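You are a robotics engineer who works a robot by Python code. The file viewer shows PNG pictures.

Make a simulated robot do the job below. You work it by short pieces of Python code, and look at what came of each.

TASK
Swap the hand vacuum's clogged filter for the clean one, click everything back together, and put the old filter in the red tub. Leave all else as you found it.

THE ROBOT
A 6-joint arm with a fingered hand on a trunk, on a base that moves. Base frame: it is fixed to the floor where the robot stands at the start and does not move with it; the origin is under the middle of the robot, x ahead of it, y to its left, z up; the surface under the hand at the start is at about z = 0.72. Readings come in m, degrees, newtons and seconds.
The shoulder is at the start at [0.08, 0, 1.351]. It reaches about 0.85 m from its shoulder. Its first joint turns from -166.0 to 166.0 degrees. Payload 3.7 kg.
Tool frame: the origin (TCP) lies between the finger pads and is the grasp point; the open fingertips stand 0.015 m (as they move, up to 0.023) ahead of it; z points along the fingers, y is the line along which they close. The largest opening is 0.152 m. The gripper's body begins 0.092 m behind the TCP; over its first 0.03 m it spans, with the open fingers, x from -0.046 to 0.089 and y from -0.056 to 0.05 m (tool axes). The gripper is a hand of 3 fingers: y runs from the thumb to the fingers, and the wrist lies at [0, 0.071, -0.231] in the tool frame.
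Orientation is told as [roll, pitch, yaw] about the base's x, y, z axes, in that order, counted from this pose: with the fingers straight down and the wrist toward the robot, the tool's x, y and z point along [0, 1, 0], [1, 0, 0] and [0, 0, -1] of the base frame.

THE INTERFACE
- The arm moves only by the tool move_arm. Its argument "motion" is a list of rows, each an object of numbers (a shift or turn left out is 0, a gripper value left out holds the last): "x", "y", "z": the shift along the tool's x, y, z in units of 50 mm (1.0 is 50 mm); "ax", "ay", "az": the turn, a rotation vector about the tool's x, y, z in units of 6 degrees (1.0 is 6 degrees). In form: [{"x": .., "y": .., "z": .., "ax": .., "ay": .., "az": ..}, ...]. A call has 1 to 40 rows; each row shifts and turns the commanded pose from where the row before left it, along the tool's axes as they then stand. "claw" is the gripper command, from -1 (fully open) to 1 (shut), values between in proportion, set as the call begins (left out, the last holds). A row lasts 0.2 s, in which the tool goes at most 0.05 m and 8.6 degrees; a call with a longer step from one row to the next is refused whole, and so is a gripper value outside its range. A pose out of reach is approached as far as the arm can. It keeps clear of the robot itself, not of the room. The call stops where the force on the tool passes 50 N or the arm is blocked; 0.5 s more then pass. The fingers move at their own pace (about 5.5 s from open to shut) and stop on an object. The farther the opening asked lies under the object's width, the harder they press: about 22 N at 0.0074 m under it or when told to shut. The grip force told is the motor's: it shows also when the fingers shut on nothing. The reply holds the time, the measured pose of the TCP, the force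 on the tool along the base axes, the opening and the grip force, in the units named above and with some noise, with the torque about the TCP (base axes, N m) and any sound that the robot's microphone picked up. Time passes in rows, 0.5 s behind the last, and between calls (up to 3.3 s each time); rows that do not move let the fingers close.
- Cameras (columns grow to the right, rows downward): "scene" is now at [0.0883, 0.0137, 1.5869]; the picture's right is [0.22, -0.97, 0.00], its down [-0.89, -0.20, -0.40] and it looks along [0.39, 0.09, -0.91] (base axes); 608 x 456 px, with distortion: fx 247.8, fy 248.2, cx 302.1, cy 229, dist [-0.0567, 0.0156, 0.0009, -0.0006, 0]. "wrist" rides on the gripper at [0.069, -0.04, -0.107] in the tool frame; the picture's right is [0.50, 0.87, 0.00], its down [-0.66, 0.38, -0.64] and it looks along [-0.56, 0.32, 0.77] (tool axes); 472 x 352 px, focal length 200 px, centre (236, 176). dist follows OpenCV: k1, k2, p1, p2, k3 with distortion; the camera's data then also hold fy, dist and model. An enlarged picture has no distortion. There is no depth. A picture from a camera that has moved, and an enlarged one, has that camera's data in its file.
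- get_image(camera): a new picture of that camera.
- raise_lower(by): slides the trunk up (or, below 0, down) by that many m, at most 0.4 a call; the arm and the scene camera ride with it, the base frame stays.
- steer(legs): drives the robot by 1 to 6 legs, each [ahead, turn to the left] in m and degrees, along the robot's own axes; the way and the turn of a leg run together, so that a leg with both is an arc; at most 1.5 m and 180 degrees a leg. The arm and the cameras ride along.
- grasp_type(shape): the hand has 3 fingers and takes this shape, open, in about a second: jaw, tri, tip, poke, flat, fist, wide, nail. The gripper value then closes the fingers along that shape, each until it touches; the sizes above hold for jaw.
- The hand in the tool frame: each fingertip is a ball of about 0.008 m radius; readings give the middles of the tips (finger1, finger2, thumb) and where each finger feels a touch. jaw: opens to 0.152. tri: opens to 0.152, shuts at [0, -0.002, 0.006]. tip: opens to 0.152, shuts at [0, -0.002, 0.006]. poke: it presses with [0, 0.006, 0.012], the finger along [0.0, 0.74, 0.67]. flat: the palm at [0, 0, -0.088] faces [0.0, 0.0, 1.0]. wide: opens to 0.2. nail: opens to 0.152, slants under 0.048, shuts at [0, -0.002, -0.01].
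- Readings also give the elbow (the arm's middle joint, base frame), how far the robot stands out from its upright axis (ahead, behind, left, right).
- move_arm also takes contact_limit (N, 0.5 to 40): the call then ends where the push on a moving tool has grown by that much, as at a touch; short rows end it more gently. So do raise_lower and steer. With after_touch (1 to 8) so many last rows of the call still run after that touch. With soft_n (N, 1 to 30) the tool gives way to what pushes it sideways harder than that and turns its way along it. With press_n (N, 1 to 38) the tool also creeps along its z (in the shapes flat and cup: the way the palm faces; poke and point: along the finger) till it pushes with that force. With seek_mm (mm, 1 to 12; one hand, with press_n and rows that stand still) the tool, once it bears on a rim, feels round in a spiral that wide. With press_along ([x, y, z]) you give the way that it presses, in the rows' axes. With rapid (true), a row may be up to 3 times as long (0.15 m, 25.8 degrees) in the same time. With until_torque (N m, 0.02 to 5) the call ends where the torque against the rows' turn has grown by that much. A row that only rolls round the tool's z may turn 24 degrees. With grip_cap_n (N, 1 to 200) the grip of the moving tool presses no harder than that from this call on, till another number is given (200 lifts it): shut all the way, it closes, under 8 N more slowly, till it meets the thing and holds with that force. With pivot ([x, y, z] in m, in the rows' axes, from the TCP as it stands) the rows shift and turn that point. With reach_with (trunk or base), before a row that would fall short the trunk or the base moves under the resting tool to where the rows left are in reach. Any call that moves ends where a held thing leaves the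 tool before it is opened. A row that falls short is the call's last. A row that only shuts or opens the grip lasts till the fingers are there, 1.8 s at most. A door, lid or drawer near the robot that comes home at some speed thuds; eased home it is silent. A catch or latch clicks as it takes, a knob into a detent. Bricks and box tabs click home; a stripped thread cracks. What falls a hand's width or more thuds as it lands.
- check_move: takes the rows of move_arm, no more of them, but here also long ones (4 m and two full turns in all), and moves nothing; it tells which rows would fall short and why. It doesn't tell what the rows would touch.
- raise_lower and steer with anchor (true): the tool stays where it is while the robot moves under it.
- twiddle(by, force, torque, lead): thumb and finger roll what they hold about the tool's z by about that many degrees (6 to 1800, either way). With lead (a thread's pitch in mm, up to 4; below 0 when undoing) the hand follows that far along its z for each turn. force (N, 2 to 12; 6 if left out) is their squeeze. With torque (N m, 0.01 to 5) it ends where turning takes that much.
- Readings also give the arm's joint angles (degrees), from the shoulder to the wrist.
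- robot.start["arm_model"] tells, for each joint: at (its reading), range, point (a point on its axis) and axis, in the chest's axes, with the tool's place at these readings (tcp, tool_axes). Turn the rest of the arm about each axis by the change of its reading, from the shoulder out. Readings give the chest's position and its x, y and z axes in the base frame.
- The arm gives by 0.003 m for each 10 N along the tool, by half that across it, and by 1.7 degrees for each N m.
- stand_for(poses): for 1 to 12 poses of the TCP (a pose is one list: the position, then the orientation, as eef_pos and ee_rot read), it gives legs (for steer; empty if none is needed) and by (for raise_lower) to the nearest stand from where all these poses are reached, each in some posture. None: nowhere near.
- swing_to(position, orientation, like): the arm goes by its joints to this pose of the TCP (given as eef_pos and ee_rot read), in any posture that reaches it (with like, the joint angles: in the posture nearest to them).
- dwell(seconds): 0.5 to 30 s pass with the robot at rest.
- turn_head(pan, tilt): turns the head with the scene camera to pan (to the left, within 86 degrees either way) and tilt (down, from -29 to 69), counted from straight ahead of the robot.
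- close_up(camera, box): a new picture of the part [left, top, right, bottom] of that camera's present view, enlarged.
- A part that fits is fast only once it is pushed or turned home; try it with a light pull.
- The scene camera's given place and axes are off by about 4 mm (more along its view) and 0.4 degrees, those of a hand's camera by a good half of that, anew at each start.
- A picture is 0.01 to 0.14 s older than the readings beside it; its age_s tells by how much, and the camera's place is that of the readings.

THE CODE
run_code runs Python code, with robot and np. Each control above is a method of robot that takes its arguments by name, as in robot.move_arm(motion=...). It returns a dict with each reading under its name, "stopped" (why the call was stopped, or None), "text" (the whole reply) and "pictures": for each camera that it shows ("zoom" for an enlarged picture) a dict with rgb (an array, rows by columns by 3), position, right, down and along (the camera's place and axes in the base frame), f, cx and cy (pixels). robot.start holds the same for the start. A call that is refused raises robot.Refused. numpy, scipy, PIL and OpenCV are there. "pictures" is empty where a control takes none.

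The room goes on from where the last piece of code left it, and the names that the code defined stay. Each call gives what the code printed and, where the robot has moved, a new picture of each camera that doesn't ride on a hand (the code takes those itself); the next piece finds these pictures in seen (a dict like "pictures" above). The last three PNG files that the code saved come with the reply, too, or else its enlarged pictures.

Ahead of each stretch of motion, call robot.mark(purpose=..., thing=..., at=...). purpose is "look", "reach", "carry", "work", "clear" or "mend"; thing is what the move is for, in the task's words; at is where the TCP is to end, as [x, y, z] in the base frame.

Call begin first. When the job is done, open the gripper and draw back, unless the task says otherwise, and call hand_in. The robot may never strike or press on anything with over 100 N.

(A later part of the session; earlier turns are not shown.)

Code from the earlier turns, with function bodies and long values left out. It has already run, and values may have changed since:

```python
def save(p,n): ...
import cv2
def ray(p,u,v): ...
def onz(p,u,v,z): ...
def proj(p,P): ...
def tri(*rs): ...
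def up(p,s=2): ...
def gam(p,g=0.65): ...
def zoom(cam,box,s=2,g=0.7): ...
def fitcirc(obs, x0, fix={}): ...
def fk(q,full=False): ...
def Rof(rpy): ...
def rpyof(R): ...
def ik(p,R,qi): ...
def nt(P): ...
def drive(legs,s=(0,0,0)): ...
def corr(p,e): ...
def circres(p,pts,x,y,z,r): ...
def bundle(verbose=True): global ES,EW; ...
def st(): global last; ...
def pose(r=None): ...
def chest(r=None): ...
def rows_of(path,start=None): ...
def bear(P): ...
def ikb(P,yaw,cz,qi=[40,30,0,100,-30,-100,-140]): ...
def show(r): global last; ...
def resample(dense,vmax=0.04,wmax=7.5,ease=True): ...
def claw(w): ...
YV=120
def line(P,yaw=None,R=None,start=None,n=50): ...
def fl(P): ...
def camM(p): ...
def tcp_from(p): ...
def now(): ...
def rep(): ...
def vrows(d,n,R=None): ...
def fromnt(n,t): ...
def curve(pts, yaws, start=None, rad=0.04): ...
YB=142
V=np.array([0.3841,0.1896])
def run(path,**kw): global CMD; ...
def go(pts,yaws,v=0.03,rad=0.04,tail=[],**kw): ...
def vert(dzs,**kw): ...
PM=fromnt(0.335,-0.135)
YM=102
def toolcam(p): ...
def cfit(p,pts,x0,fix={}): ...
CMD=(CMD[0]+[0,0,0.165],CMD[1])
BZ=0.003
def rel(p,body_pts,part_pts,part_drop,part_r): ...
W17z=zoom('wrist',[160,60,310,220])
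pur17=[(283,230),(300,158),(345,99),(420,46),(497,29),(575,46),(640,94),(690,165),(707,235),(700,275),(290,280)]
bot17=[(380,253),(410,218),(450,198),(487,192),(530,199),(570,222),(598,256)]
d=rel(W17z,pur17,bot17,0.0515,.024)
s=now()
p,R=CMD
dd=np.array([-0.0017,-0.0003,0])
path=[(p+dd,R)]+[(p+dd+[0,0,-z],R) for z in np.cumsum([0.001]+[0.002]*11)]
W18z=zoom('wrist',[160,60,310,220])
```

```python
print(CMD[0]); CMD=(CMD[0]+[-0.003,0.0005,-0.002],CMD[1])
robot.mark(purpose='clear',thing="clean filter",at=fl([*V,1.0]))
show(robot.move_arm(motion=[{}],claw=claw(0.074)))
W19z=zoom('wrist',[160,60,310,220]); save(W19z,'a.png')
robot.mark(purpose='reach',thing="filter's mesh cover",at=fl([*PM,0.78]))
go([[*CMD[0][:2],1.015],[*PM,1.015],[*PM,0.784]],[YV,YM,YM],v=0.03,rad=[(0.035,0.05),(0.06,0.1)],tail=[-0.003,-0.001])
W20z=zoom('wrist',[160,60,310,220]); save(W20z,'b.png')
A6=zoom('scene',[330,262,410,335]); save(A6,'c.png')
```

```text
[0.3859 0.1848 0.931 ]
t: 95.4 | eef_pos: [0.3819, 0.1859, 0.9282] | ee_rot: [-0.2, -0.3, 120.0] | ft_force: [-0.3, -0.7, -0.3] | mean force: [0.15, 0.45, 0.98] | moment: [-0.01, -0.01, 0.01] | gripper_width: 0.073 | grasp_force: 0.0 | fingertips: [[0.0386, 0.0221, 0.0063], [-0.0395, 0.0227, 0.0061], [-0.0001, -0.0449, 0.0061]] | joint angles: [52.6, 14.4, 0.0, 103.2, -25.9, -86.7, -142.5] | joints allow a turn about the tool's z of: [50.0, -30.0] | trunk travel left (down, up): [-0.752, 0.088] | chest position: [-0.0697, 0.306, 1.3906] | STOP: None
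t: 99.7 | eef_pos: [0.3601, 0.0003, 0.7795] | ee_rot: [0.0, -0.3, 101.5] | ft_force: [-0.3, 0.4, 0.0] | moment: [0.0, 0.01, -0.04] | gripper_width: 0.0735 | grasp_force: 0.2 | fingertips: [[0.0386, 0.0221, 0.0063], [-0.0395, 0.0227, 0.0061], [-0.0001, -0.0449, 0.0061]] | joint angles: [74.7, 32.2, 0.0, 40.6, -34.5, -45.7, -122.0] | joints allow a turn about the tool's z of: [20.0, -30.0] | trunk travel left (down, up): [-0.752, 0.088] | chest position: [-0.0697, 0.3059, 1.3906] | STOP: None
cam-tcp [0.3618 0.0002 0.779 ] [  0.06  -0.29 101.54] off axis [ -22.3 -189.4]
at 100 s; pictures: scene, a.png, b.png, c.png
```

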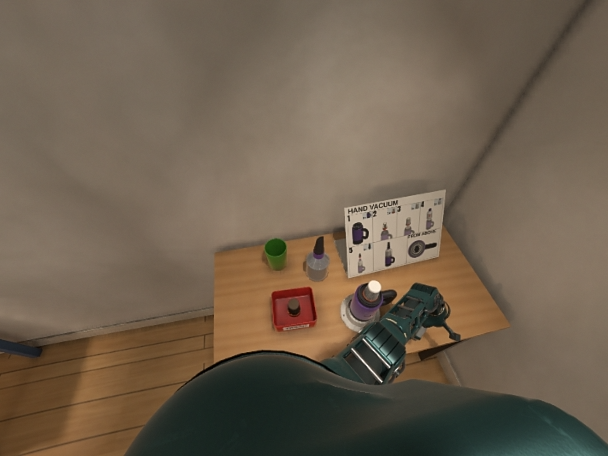

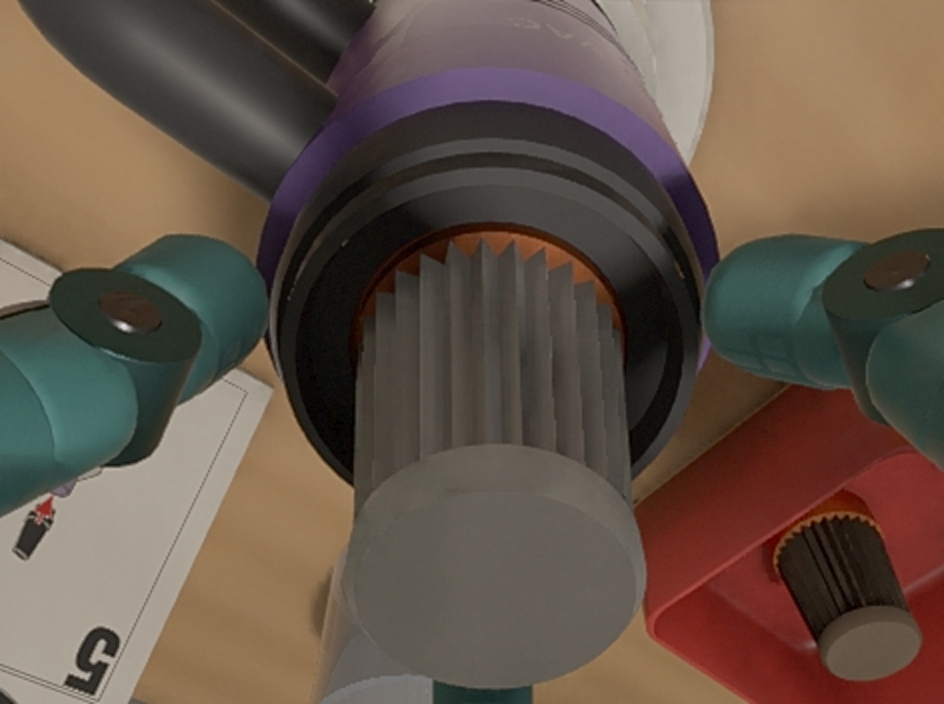

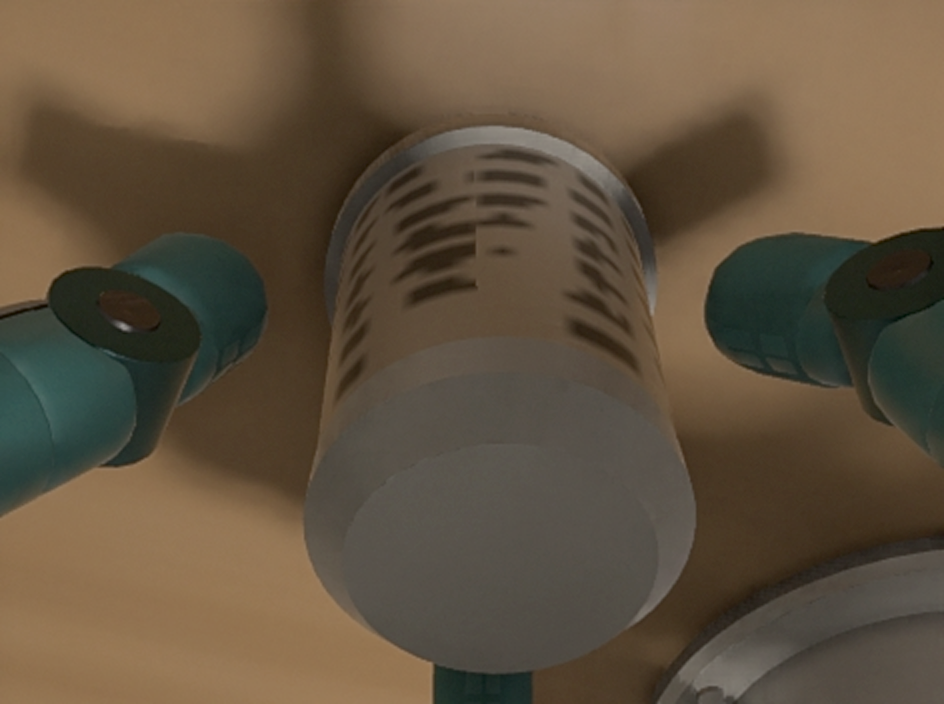

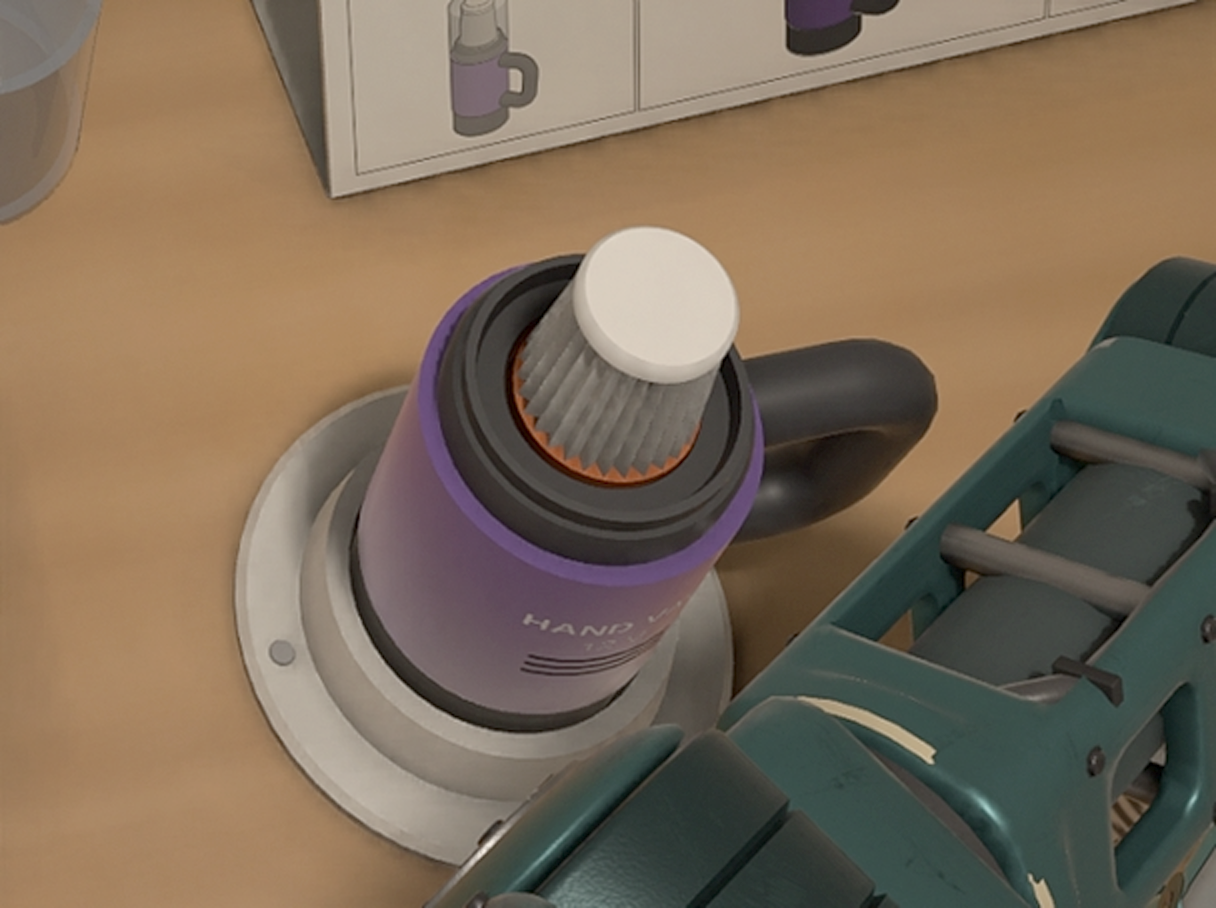

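```python
r=run([(CMD[0]+[-0.002,-0.0018,0],CMD[1])]*8,claw=1,grip_cap_n=15)
W21z=zoom('wrist',[160,60,310,220]); save(W21z,'a.png')
if r and 0.04<r['gripper_width']<0.056 and len([t for t in r.get('touch',[]) if t is not None])==3:
    robot.mark(purpose='carry',thing="filter's mesh cover",at=fl([*V,0.953]))
    VM=np.array([0.3835,0.1880])
    go([[*CMD[0][:2],1.058],[*VM,1.058],[*VM,1.030]],[YM,YV,YV],v=0.028,rad=[(0.08,0.06),(0.05,0.02)],tail=[-0.003,-0.001])
    W22z=zoom('wrist',[160,20,310,220]); save(W22z,'b.png'); save(zoom('scene',[340,262,410,327]),'c.png')
```

```text
t: 101.4 | eef_pos: [0.3576, -0.001, 0.7788] | ee_rot: [0.1, -0.3, 101.5] | ft_force: [0.3, 0.2, -0.1] | mean force: [0.25, -0.06, 0.05] | moment: [0.01, 0.01, 0.04] | gripper_width: 0.0487 | grasp_force: 15.6 | fingertips: [[0.0261, 0.016, 0.0061], [-0.0296, 0.0173, 0.0053], [-0.0005, -0.0302, 0.0049]] | touch: [[0.0209, 0.013, 0.0058], [-0.0239, 0.0149, 0.0062], [-0.0004, -0.0244, 0.0057]] | joint angles: [75.1, 32.1, 0.0, 40.8, -34.4, -45.6, -122.4] | joints allow a turn about the tool's z of: [20.0, -30.0] | trunk travel left (down, up): [-0.752, 0.088] | chest position: [-0.0697, 0.3059, 1.3906] | STOP: None
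cam-tcp [ 0.3589 -0.0007  0.7797] [  0.07  -0.34 101.67] off axis [ -25.2 -190.3]
t: 106.1 | eef_pos: [0.3823, 0.1895, 1.025] | ee_rot: [0.0, -0.1, 119.7] | ft_force: [0.6, -0.3, -0.3] | moment: [0.01, -0.02, 0.0] | gripper_width: 0.0483 | grasp_force: 15.0 | fingertips: [[0.0261, 0.016, 0.0061], [-0.0296, 0.0173, 0.0053], [-0.0002, -0.031, 0.0056]] | touch: [[0.0205, 0.0126, 0.0066], [-0.0238, 0.0145, 0.0056], [-0.001, -0.0245, 0.0058]] | joint angles: [52.1, 22.4, 0.0, 114.6, -27.4, -104.3, -150.7] | joints allow a turn about the tool's z of: [30.0, -20.0] | trunk travel left (down, up): [-0.752, 0.088] | chest position: [-0.0698, 0.306, 1.3906] | STOP: None
cam-tcp [0.3825 0.1904 1.0253] [  0.01  -0.05 119.67] off axis [-1.6  0.8]
at 106 s; pictures: scene, a.png, b.png, c.png
```

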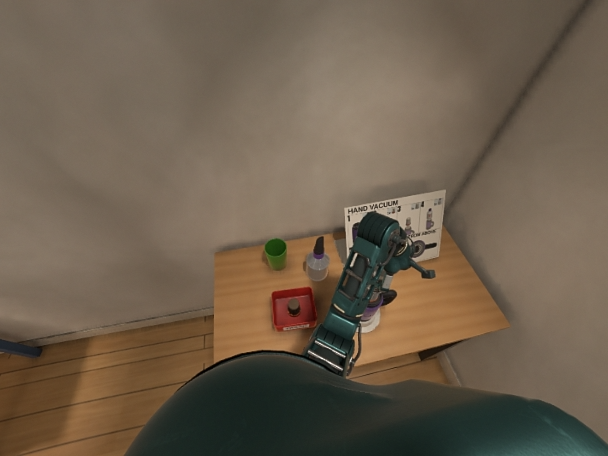

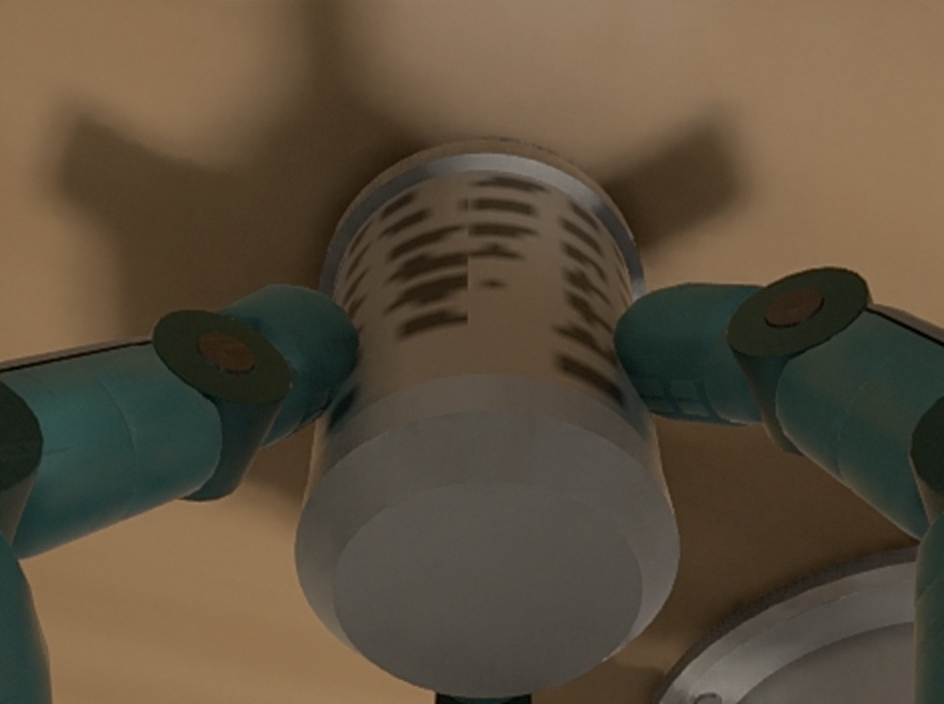

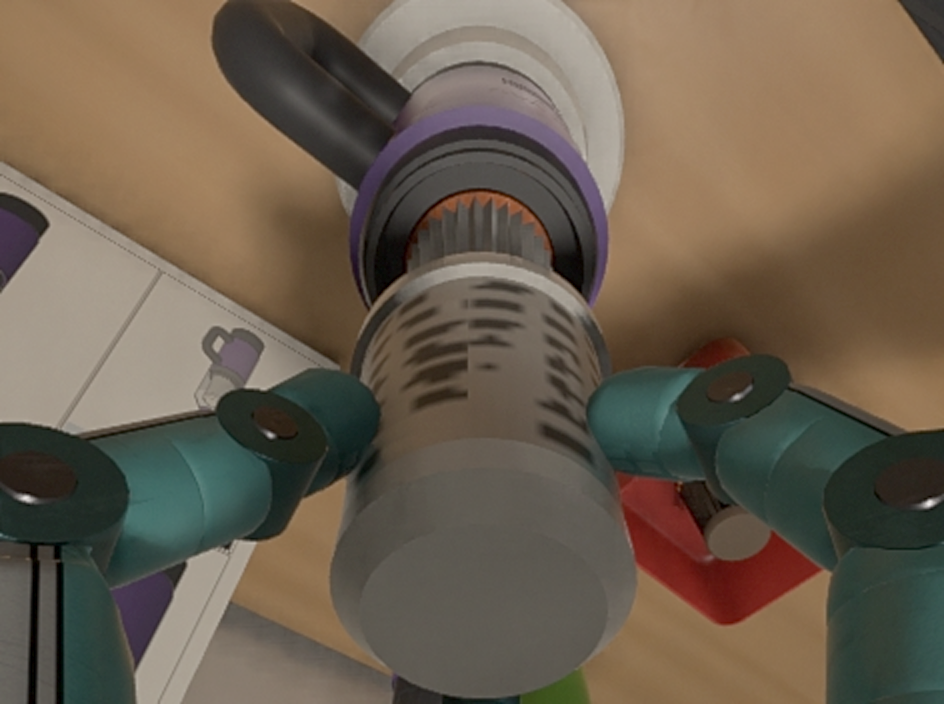

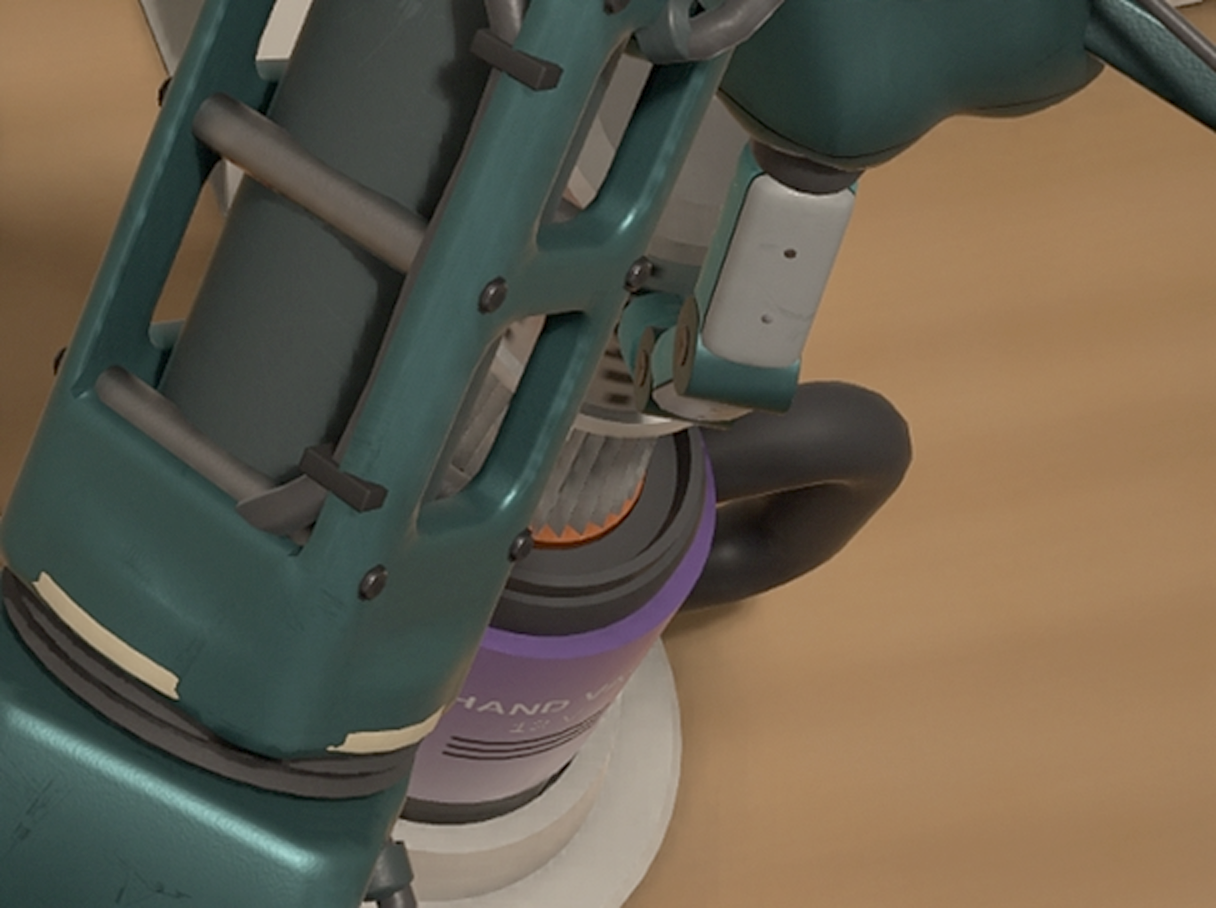

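```python
pur22=[(350,240),(362,185),(400,134),(440,110),(480,103),(525,112),(565,140),(597,188),(608,240),(602,280),(356,280)]
bot22=[(385,295),(415,270),(450,256),(482,252),(520,258),(555,276),(580,300)]
d=rel(W22z,pur22,bot22,0.059,.0322)
print(cfit(toolcam(W22z),[(360,610),(385,565),(435,535),(485,528),(540,538),(585,568),(608,612),(580,665),(535,691),(485,698),(430,689),(385,660)],[0,0,.025,.02],{3:.0202}))
if np.linalg.norm(d[:2])<0.006:
    T=CMD[0][:2]+d[:2]
    go([[*T,0.971]],[YV],v=0.013,tail=[-0.003,-0.001])
    W23z=zoom('wrist',[160,60,310,220]); save(W23z,'b.png')
```

```text
body (array([ 0.0005,  0.0015, -0.1423,  0.045 ]), 1.7) (array([ 0.0001,  0.0013, -0.1467,  0.045 ]), 0.9) part (array([-0.0031, -0.0009, -0.056 ,  0.0322]), 0.8) world shift [-0.002  -0.0038 -0.0863]
(array([-0.0043, -0.0022,  0.028 ,  0.0202]), 1.4)
t: 108.4 | eef_pos: [0.3814, 0.1876, 0.9653] | ee_rot: [0.0, -0.1, 119.7] | ft_force: [0.1, 0.9, -0.3] | moment: [0.0, 0.05, -0.02] | gripper_width: 0.0483 | grasp_force: 15.2 | fingertips: [[0.0261, 0.016, 0.0061], [-0.0296, 0.0173, 0.0053], [-0.0002, -0.031, 0.0056]] | touch: [[0.0207, 0.0128, 0.0062], [-0.0235, 0.0148, 0.0053], [0.0004, -0.0248, 0.0047]] | joint angles: [52.4, 16.9, 0.0, 108.2, -26.3, -93.5, -145.5] | joints allow a turn about the tool's z of: [40.0, -20.0] | trunk travel left (down, up): [-0.752, 0.088] | chest position: [-0.0697, 0.306, 1.3906] | STOP: None
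cam-tcp [0.3824 0.1867 0.9653] [  0.03  -0.03 119.69] off axis [-1.7 -2.9]
at 108 s; pictures: scene, b.png
```

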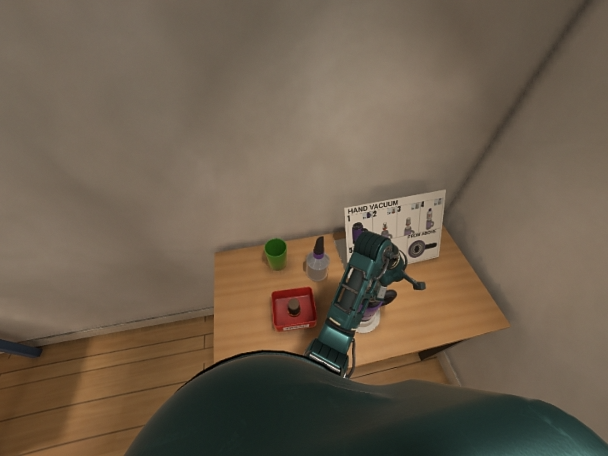

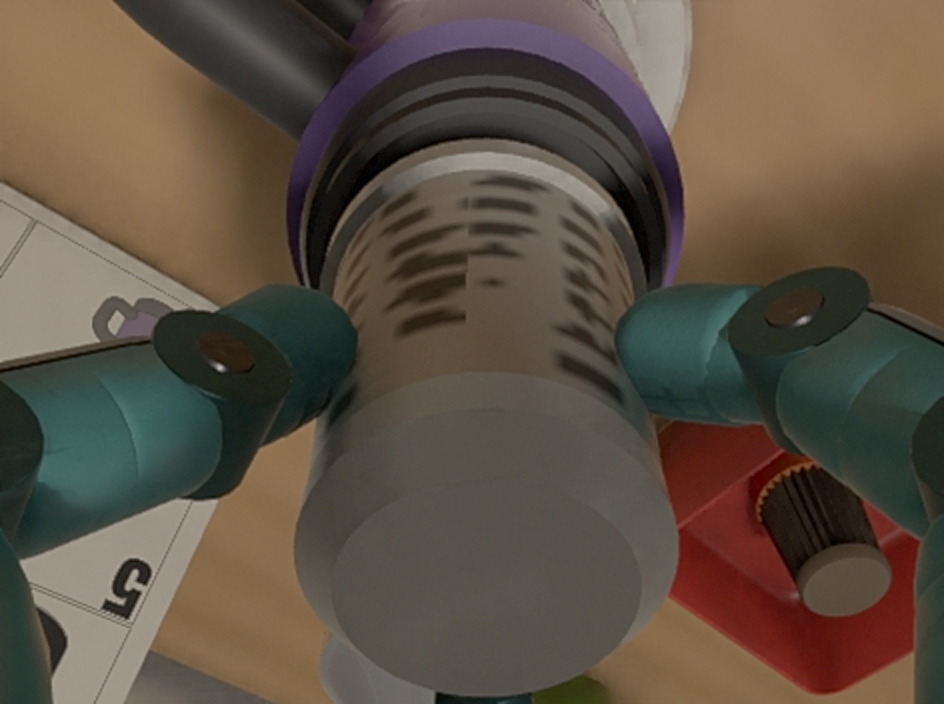

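```python
pur23=[(286,215),(302,145),(345,85),(415,34),(487,18),(560,34),(622,82),(668,148),(684,215),(676,265),(294,270)]
bot23=[(355,195),(395,161),(440,142),(484,137),(530,144),(575,165),(612,200)]
d=rel(W23z,pur23,bot23,0.059,.0322)
if np.linalg.norm(d[:2])<0.003:
    p,R=CMD; dd=np.array([d[0],d[1],0])
    run([(p+dd,R)]+[(p+dd+[0,0,-z],R) for z in np.cumsum([0.001]+[0.002]*8)],contact_limit=5)
    W24z=zoom('wrist',[160,60,310,220]); save(W24z,'b.png')
```

```text
body (array([-0.0018, -0.0009, -0.0823,  0.045 ]), 3.0) (array([-0.0021, -0.0011, -0.0847,  0.045 ]), 2.6) part (array([-0.0027, -0.0005, -0.056 ,  0.0322]), 0.2) world shift [-0.0009 -0.0001 -0.0263]
t: 110.9 | eef_pos: [0.3804, 0.1857, 0.95] | ee_rot: [-0.1, -0.1, 119.7] | ft_force: [1.1, -0.2, 3.9] | moment: [0.03, 0.02, 0.0] | gripper_width: 0.0479 | grasp_force: 15.0 | fingertips: [[0.0261, 0.016, 0.0061], [-0.0296, 0.0173, 0.0053], [-0.0002, -0.031, 0.0056]] | touch: [[0.0203, 0.0129, 0.0062], [-0.0242, 0.0142, 0.0059], [-0.0007, -0.0247, 0.0062]] | joint angles: [52.6, 15.5, 0.0, 106.8, -26.2, -90.9, -144.3] | joints allow a turn about the tool's z of: [50.0, -20.0] | trunk travel left (down, up): [-0.752, 0.088] | chest position: [-0.0703, 0.3058, 1.3912] | STOP: None
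cam-tcp [0.3806 0.1871 0.95  ] [ -0.01  -0.03 119.72] off axis [-3.5 -2.5]
at 111 s; pictures: scene, b.png
```

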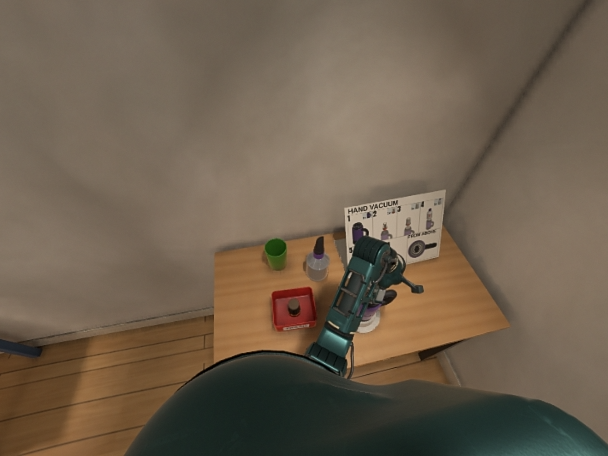

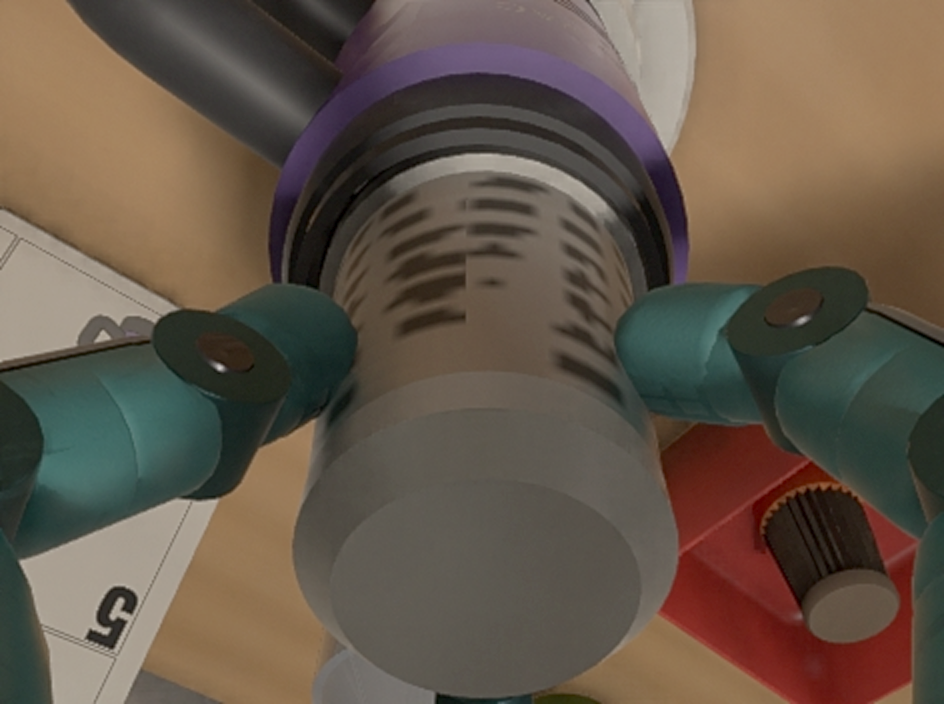

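```python
print(CMD[0]); CMD=(CMD[0]+[0,0.002,-0.001],CMD[1])
robot.mark(purpose='clear',thing="filter's mesh cover",at=fl([*V,1.02]))
show(robot.move_arm(motion=[{}],claw=claw(0.074)))
W25z=zoom('wrist',[160,60,310,220]); save(W25z,'a.png')
PB2=np.array([0.5217,0.3753])
robot.mark(purpose='reach',thing="hand vacuum's dust bin",at=fl([*PB2,0.875]))
go([[*CMD[0][:2],1.035],[*PB2,1.03],[*PB2,0.880]],[YV,YB,YB],v=0.028,rad=[(0.03,0.05),(0.05,0.05)],tail=[-0.003,-0.001])
W26z=zoom('wrist',[150,20,320,190]); save(W26z,'b.png')
A7=zoom('scene',[330,262,410,335]); save(A7,'c.png')
```

```text
[0.3806 0.1841 0.95  ]
t: 112.7 | eef_pos: [0.3804, 0.1856, 0.9498] | ee_rot: [0.0, -0.1, 119.7] | ft_force: [0.2, 0.7, -0.3] | mean force: [0.17, 0.09, 0.89] | moment: [0.0, 0.02, -0.05] | gripper_width: 0.0735 | grasp_force: 0.2 | fingertips: [[0.0389, 0.0226, 0.0064], [-0.0393, 0.0237, 0.0065], [-0.0004, -0.0459, 0.0061]] | joint angles: [52.6, 15.5, 0.0, 106.8, -26.2, -91.0, -144.4] | joints allow a turn about the tool's z of: [50.0, -20.0] | trunk travel left (down, up): [-0.751, 0.089] | chest position: [-0.0698, 0.3056, 1.3911] | STOP: None
t: 117.2 | eef_pos: [0.5216, 0.3738, 0.8776] | ee_rot: [-0.2, -0.1, 141.6] | ft_force: [0.2, -0.7, -0.1] | moment: [0.03, -0.01, -0.02] | gripper_width: 0.0739 | grasp_force: 0.0 | fingertips: [[0.0389, 0.0226, 0.0064], [-0.0393, 0.0237, 0.0065], [-0.0004, -0.0459, 0.0061]] | joint angles: [27.9, 32.1, 0.0, 62.8, -30.0, -67.8, -129.0] | joints allow a turn about the tool's z of: [50.0, -30.0] | trunk travel left (down, up): [-0.751, 0.089] | chest position: [-0.0699, 0.3057, 1.3911] | STOP: None
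cam-tcp [0.5217 0.3751 0.8772] [ -0.16   0.06 141.54] off axis [137.6 185.5]
at 117 s; pictures: scene, a.png, b.png, c.png
```

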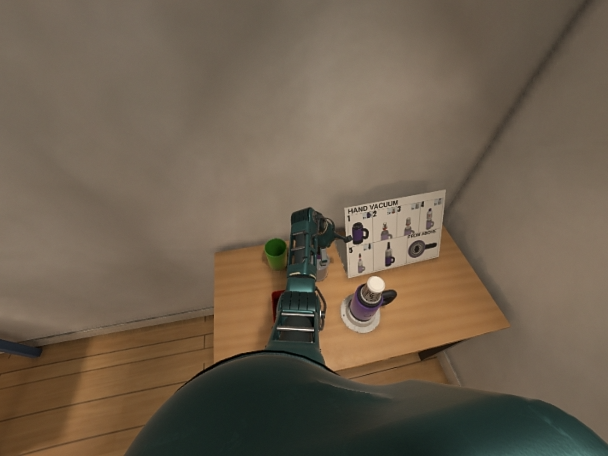

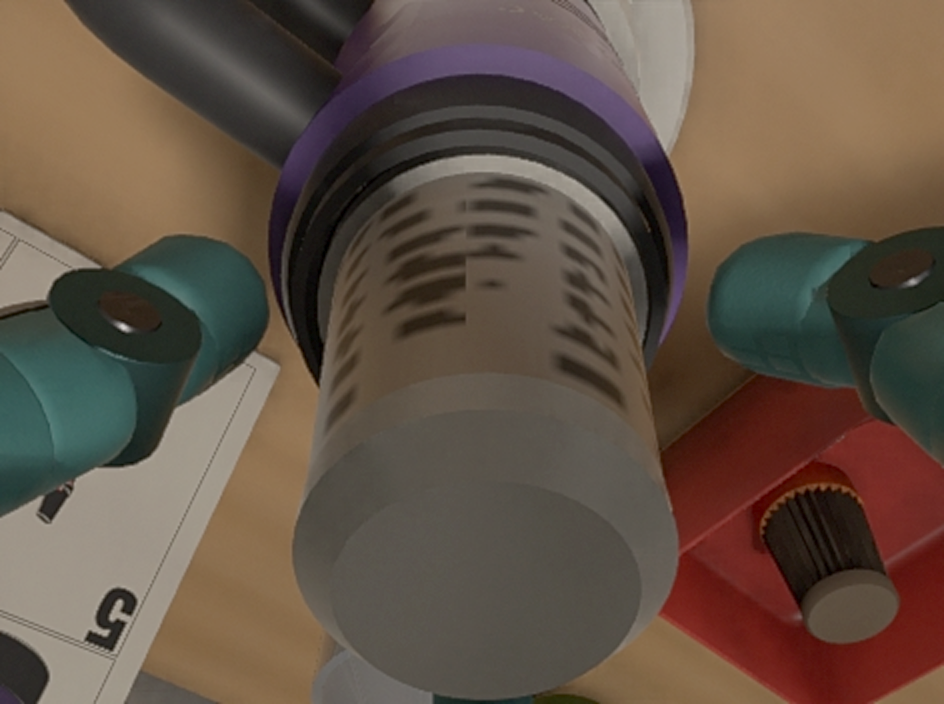

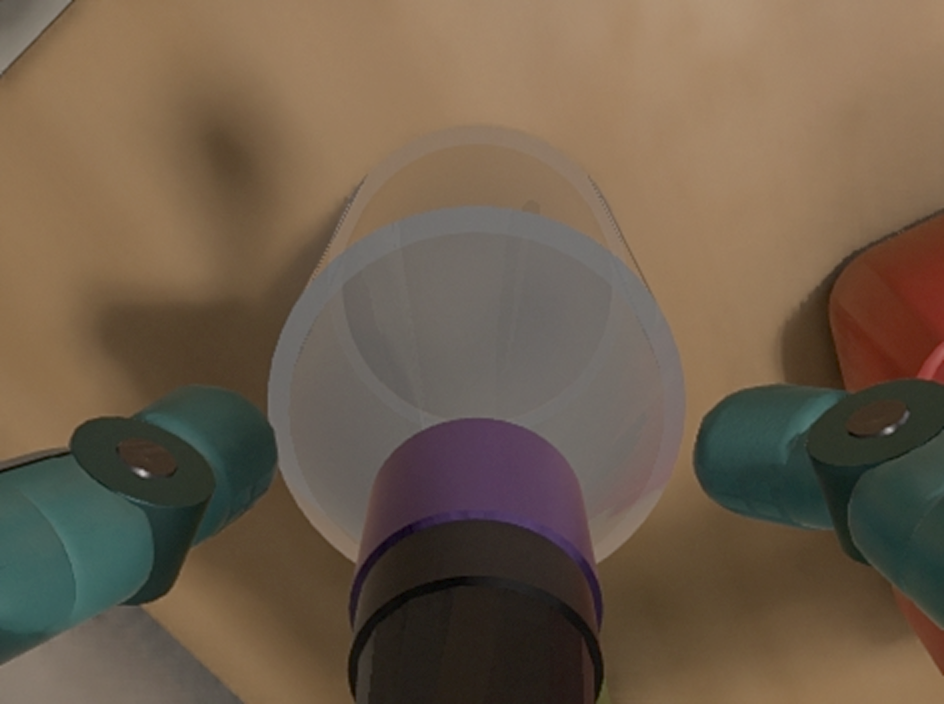

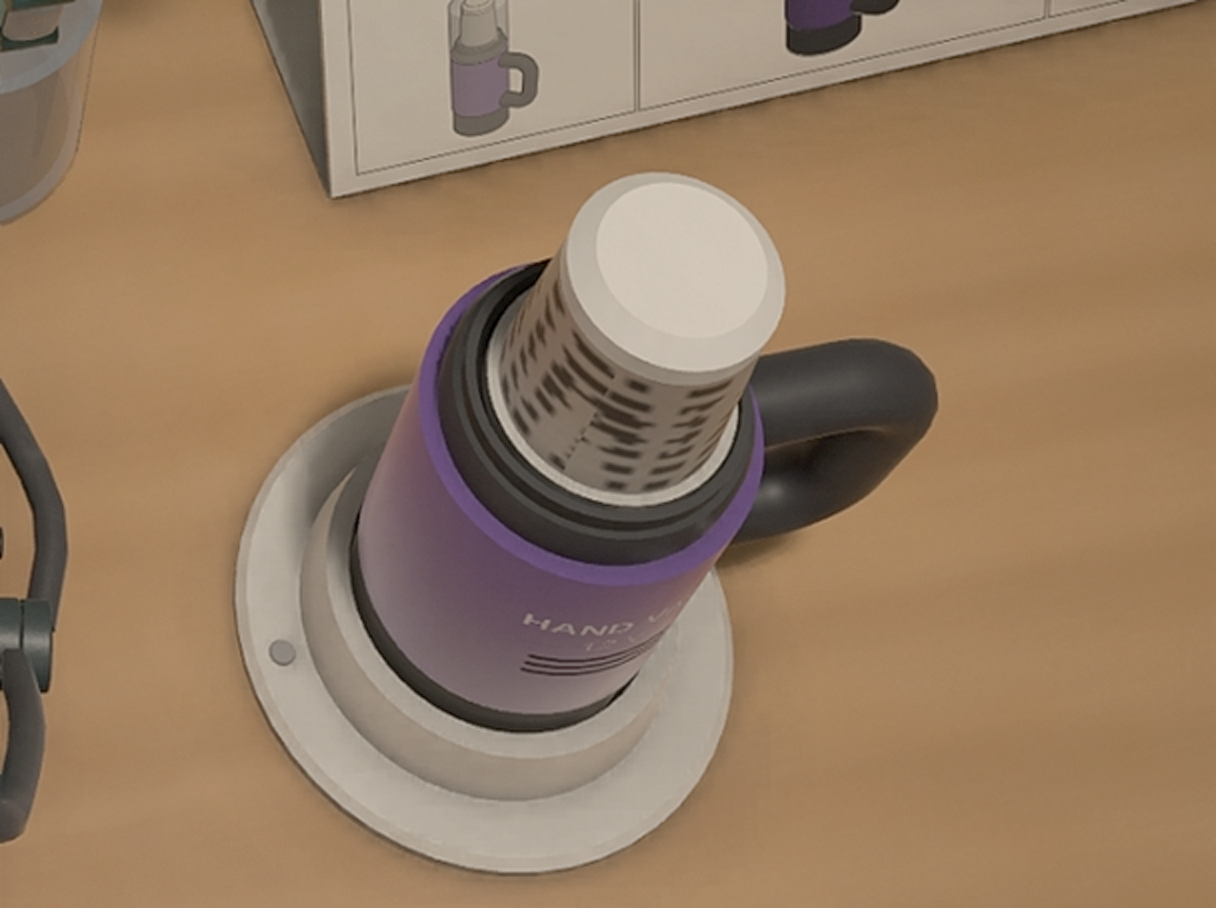

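```python
r=run([(CMD[0]+[0.001,0,-0.002],CMD[1])]*8,claw=1,grip_cap_n=200)
W27z=zoom('wrist',[150,20,320,190]); save(W27z,'b.png')
```

```text
t: 119.1 | eef_pos: [0.5219, 0.3743, 0.8752] | ee_rot: [-0.1, -0.2, 141.6] | ft_force: [-0.9, -0.3, 0.7] | mean force: [0.07, -0.25, 0.15] | moment: [0.03, 0.04, -0.03] | gripper_width: 0.035 | grasp_force: 14.9 | fingertips: [[0.0206, 0.0113, 0.006], [-0.023, 0.0127, 0.0057], [-0.0001, -0.0246, 0.0057]] | touch: [[0.0161, 0.0103, 0.006], [-0.0181, 0.0112, 0.0061], [0.0005, -0.0192, 0.0058]] | joint angles: [28.0, 32.2, 0.0, 62.3, -30.0, -67.5, -128.8] | joints allow a turn about the tool's z of: [50.0, -30.0] | trunk travel left (down, up): [-0.751, 0.089] | chest position: [-0.0696, 0.3062, 1.3908] | STOP: None
cam-tcp [0.5219 0.3739 0.8769] [ -0.02  -0.05 141.61] off axis [137.8 184.3]
at 119 s; pictures: scene, b.png
```

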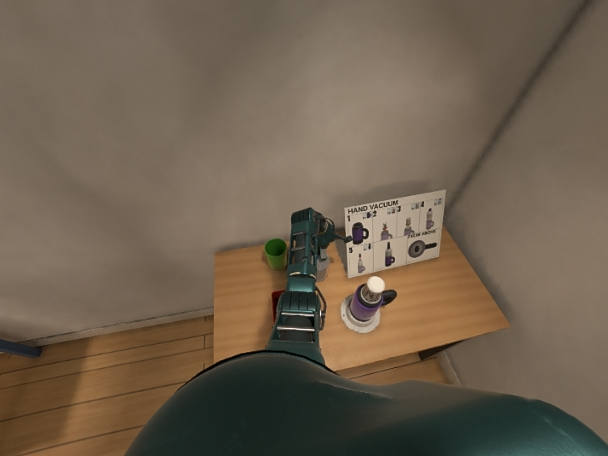

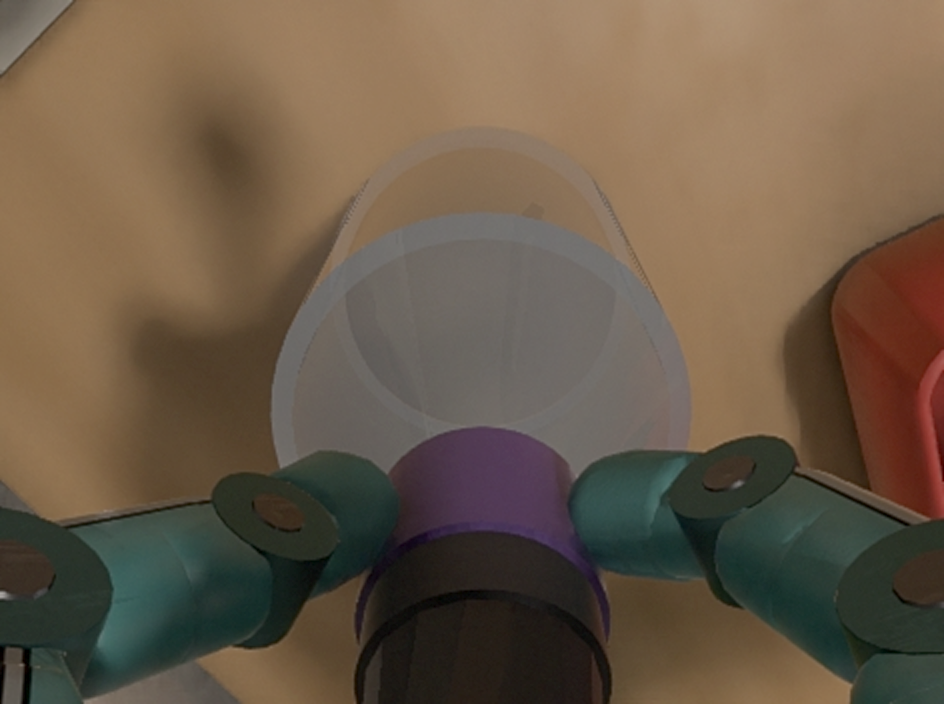

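```python
VB=np.array([0.3828,0.1882])
robot.mark(purpose='carry',thing="hand vacuum's dust bin",at=fl([*VB,1.034]))
r=show(robot.raise_lower(by=0.085)); rep(); CMD=(CMD[0]+[0,0,0.085],CMD[1])
if not r['stopped'] and r['gripper_width']>0.03:
    go([[*CMD[0][:2],1.155],[*VB,1.162],[*VB,1.072]],[YB,YV,YV],v=0.024,rad=[0.07,(0.04,0.02)],tail=[-0.003,-0.001])
W28z=zoom('wrist',[185,20,290,110]); save(W28z,'b.png'); A8=zoom('scene',[340,280,410,345]); save(A8,'a.png')
W28=zoom('wrist',[150,20,320,190]); save(W28,'c.png')
```

```text
t: 120.7 | eef_pos: [0.5222, 0.3736, 0.9603] | ee_rot: [-0.1, -0.1, 141.6] | ft_force: [0.5, -0.2, -2.1] | moment: [-0.01, -0.03, 0.01] | gripper_width: 0.035 | grasp_force: 22.4 | fingertips: [[0.0206, 0.0113, 0.006], [-0.023, 0.0127, 0.0057], [-0.0004, -0.0238, 0.0055]] | touch: [[0.0156, 0.0099, 0.0065], [-0.0178, 0.0115, 0.006], [-0.0002, -0.0194, 0.0043]] | joint angles: [28.0, 32.3, 0.0, 62.1, -30.1, -67.3, -128.7] | trunk travel left (down, up): [-0.836, 0.004] | chest position: [-0.0695, 0.3059, 1.4741] | STOP: None
cam-tcp [0.5244 0.3745 0.9611] [ -0.15  -0.   141.48] off axis [140.3 184.9]
t: 126.2 | eef_pos: [0.3817, 0.1878, 1.0696] | ee_rot: [-0.2, 0.0, 119.9] | ft_force: [-1.3, -0.1, -1.0] | moment: [0.01, 0.01, 0.01] | gripper_width: 0.035 | grasp_force: 21.9 | fingertips: [[0.0206, 0.0113, 0.006], [-0.0227, 0.0133, 0.0048], [-0.0004, -0.0238, 0.0055]] | touch: [[0.0159, 0.0099, 0.0057], [-0.0184, 0.0112, 0.0048], [-0.0002, -0.0188, 0.0055]] | joint angles: [52.5, 18.1, 0.0, 110.9, -26.3, -96.8, -147.3] | joints allow a turn about the tool's z of: [40.0, -20.0] | trunk travel left (down, up): [-0.836, 0.004] | chest position: [-0.0695, 0.3058, 1.474] | STOP: None
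cam-tcp [0.3817 0.1884 1.0691] [ -0.2    0.02 119.89] off axis [-2.4 -1.2]
at 126 s; pictures: scene, b.png, a.png, c.png
```

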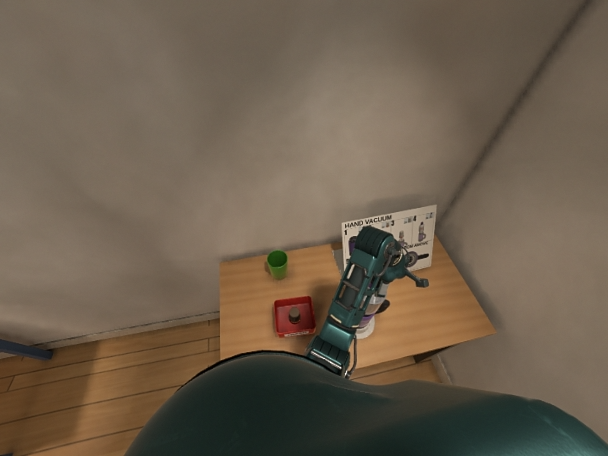

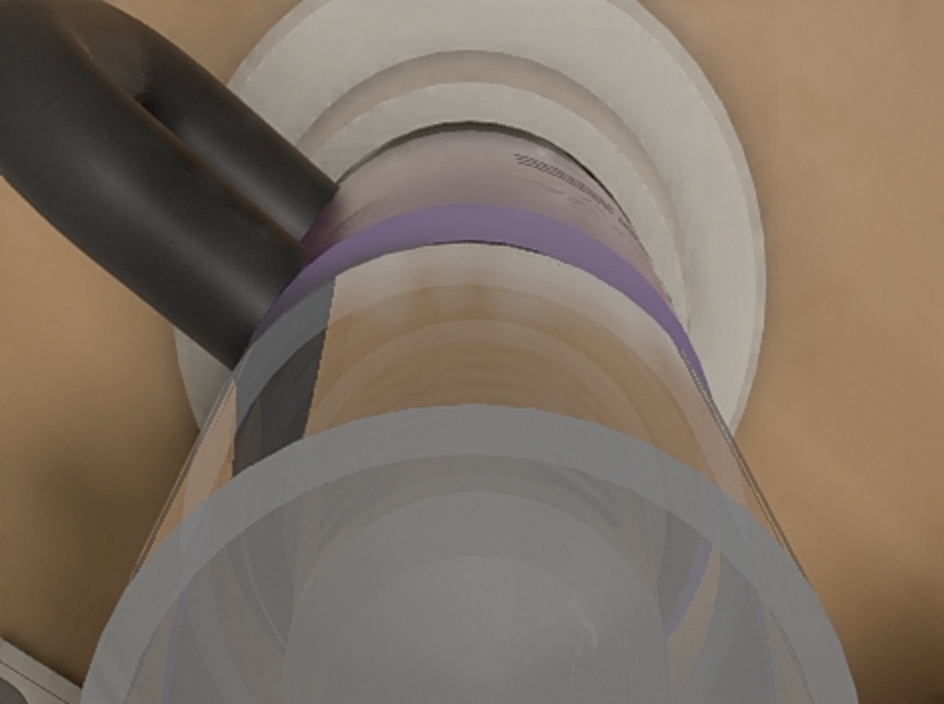

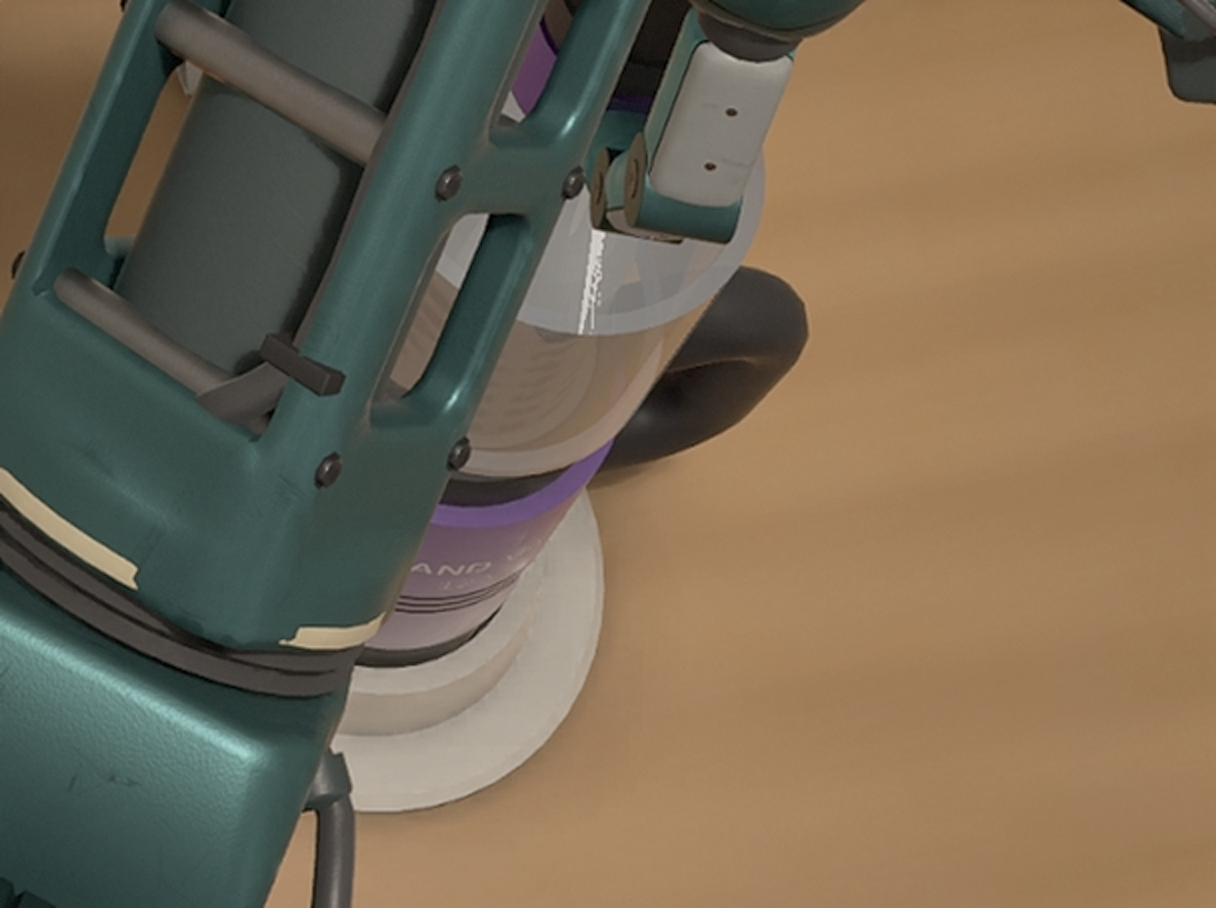

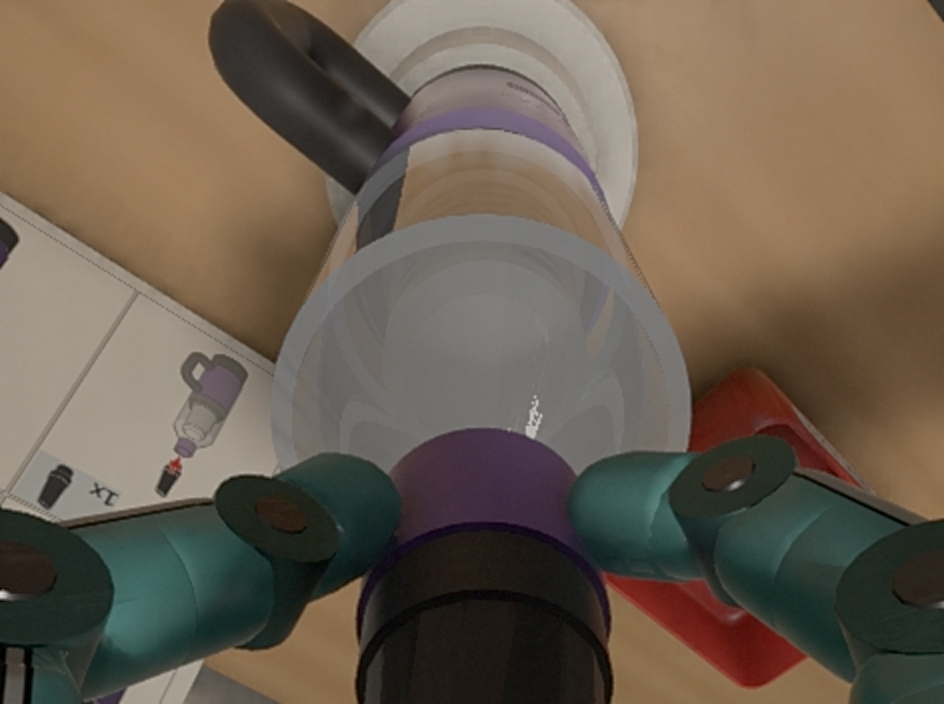

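```python
def edges(p,us,vfun,w=10,ch=None):
    im=cv2.GaussianBlur(p['rgb'].astype(np.float32),(0,0),1.3); out=[]
    for u in us:
        v0=int(round(vfun(u))); col=im[v0-w:v0+w+1,u]; g=np.linalg.norm(np.diff(col,axis=0),axis=1); i=int(np.argmax(g)); out.append((u,v0-w+i+.5))
    return out
fb_=np.poly1d(np.polyfit([320,400,475,560,640],[258,214,203,220,265],2)); fp_=np.poly1d(np.polyfit([340,400,472,560,640],[274,251,242,259,308],2))
pur=edges(W28z,range(330,641,20),fb_); bo_=edges(W28z,range(345,641,20),fp_); print(pur,bo_)
d=rel(W28z,pur,bo_,0.1555,.045)
```

```text
[(330, 247.5), (350, 236.5), (370, 224.5), (390, 217.5), (410, 211.5), (430, 205.5), (450, 203.5), (470, 203.5), (490, 203.5), (510, 206.5), (530, 211.5), (550, 217.5), (570, 225.5), (590, 235.5), (610, 247.5), (630, 264.5)] [(345, 270.5), (365, 262.5), (385, 254.5), (405, 249.5), (425, 245.5), (445, 244.5), (465, 242.5), (485, 243.5), (505, 245.5), (525, 250.5), (545, 255.5), (565, 263.5), (585, 271.5), (605, 282.5), (625, 295.5)]
body (array([-0.001 ,  0.0001, -0.1861,  0.045 ]), 0.6) (array([-0.0012,  0.    , -0.1875,  0.045 ]), 0.6) part (array([-0.0021,  0.0005, -0.1525,  0.045 ]), 0.5) world shift [-0.001  -0.0001 -0.0336]
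at 126 s; pictures: none, as the robot has not moved
```

```python
p,R=CMD; dd=np.array([-0.0011,-0.0001,0])
robot.mark(purpose='work',thing="hand vacuum's dust bin",at=fl([*(p+dd)[:2],1.033]))
run([(p+dd+[0,0,-z],R) for z in np.cumsum([0.003,0.004,0.004]+[0.003]*5+[0.002]*6)],contact_limit=6)
save(zoom('wrist',[150,20,320,190]),'b.png'); save(zoom('scene',[340,280,410,345]),'a.png')
```

```text
t: 129.5 | eef_pos: [0.3802, 0.187, 1.0321] | ee_rot: [-0.2, 0.0, 119.9] | ft_force: [1.3, -0.2, 1.7] | moment: [0.04, -0.01, 0.0] | gripper_width: 0.0352 | grasp_force: 22.1 | fingertips: [[0.0206, 0.0113, 0.006], [-0.0227, 0.0133, 0.0048], [-0.0004, -0.0238, 0.0055]] | touch: [[0.0153, 0.0106, 0.0062], [-0.018, 0.0108, 0.005], [-0.0009, -0.0188, 0.0051]] | joint angles: [52.5, 15.2, 0.0, 106.6, -26.0, -90.3, -144.1] | joints allow a turn about the tool's z of: [50.0, -30.0] | trunk travel left (down, up): [-0.836, 0.004] | chest position: [-0.0696, 0.306, 1.4741] | heard: snap | STOP: None
cam-tcp [0.3817 0.187  1.0334] [ -0.2    0.13 119.93] off axis [-2.4 -2.6]
at 129 s; pictures: scene, b.png, a.png
```

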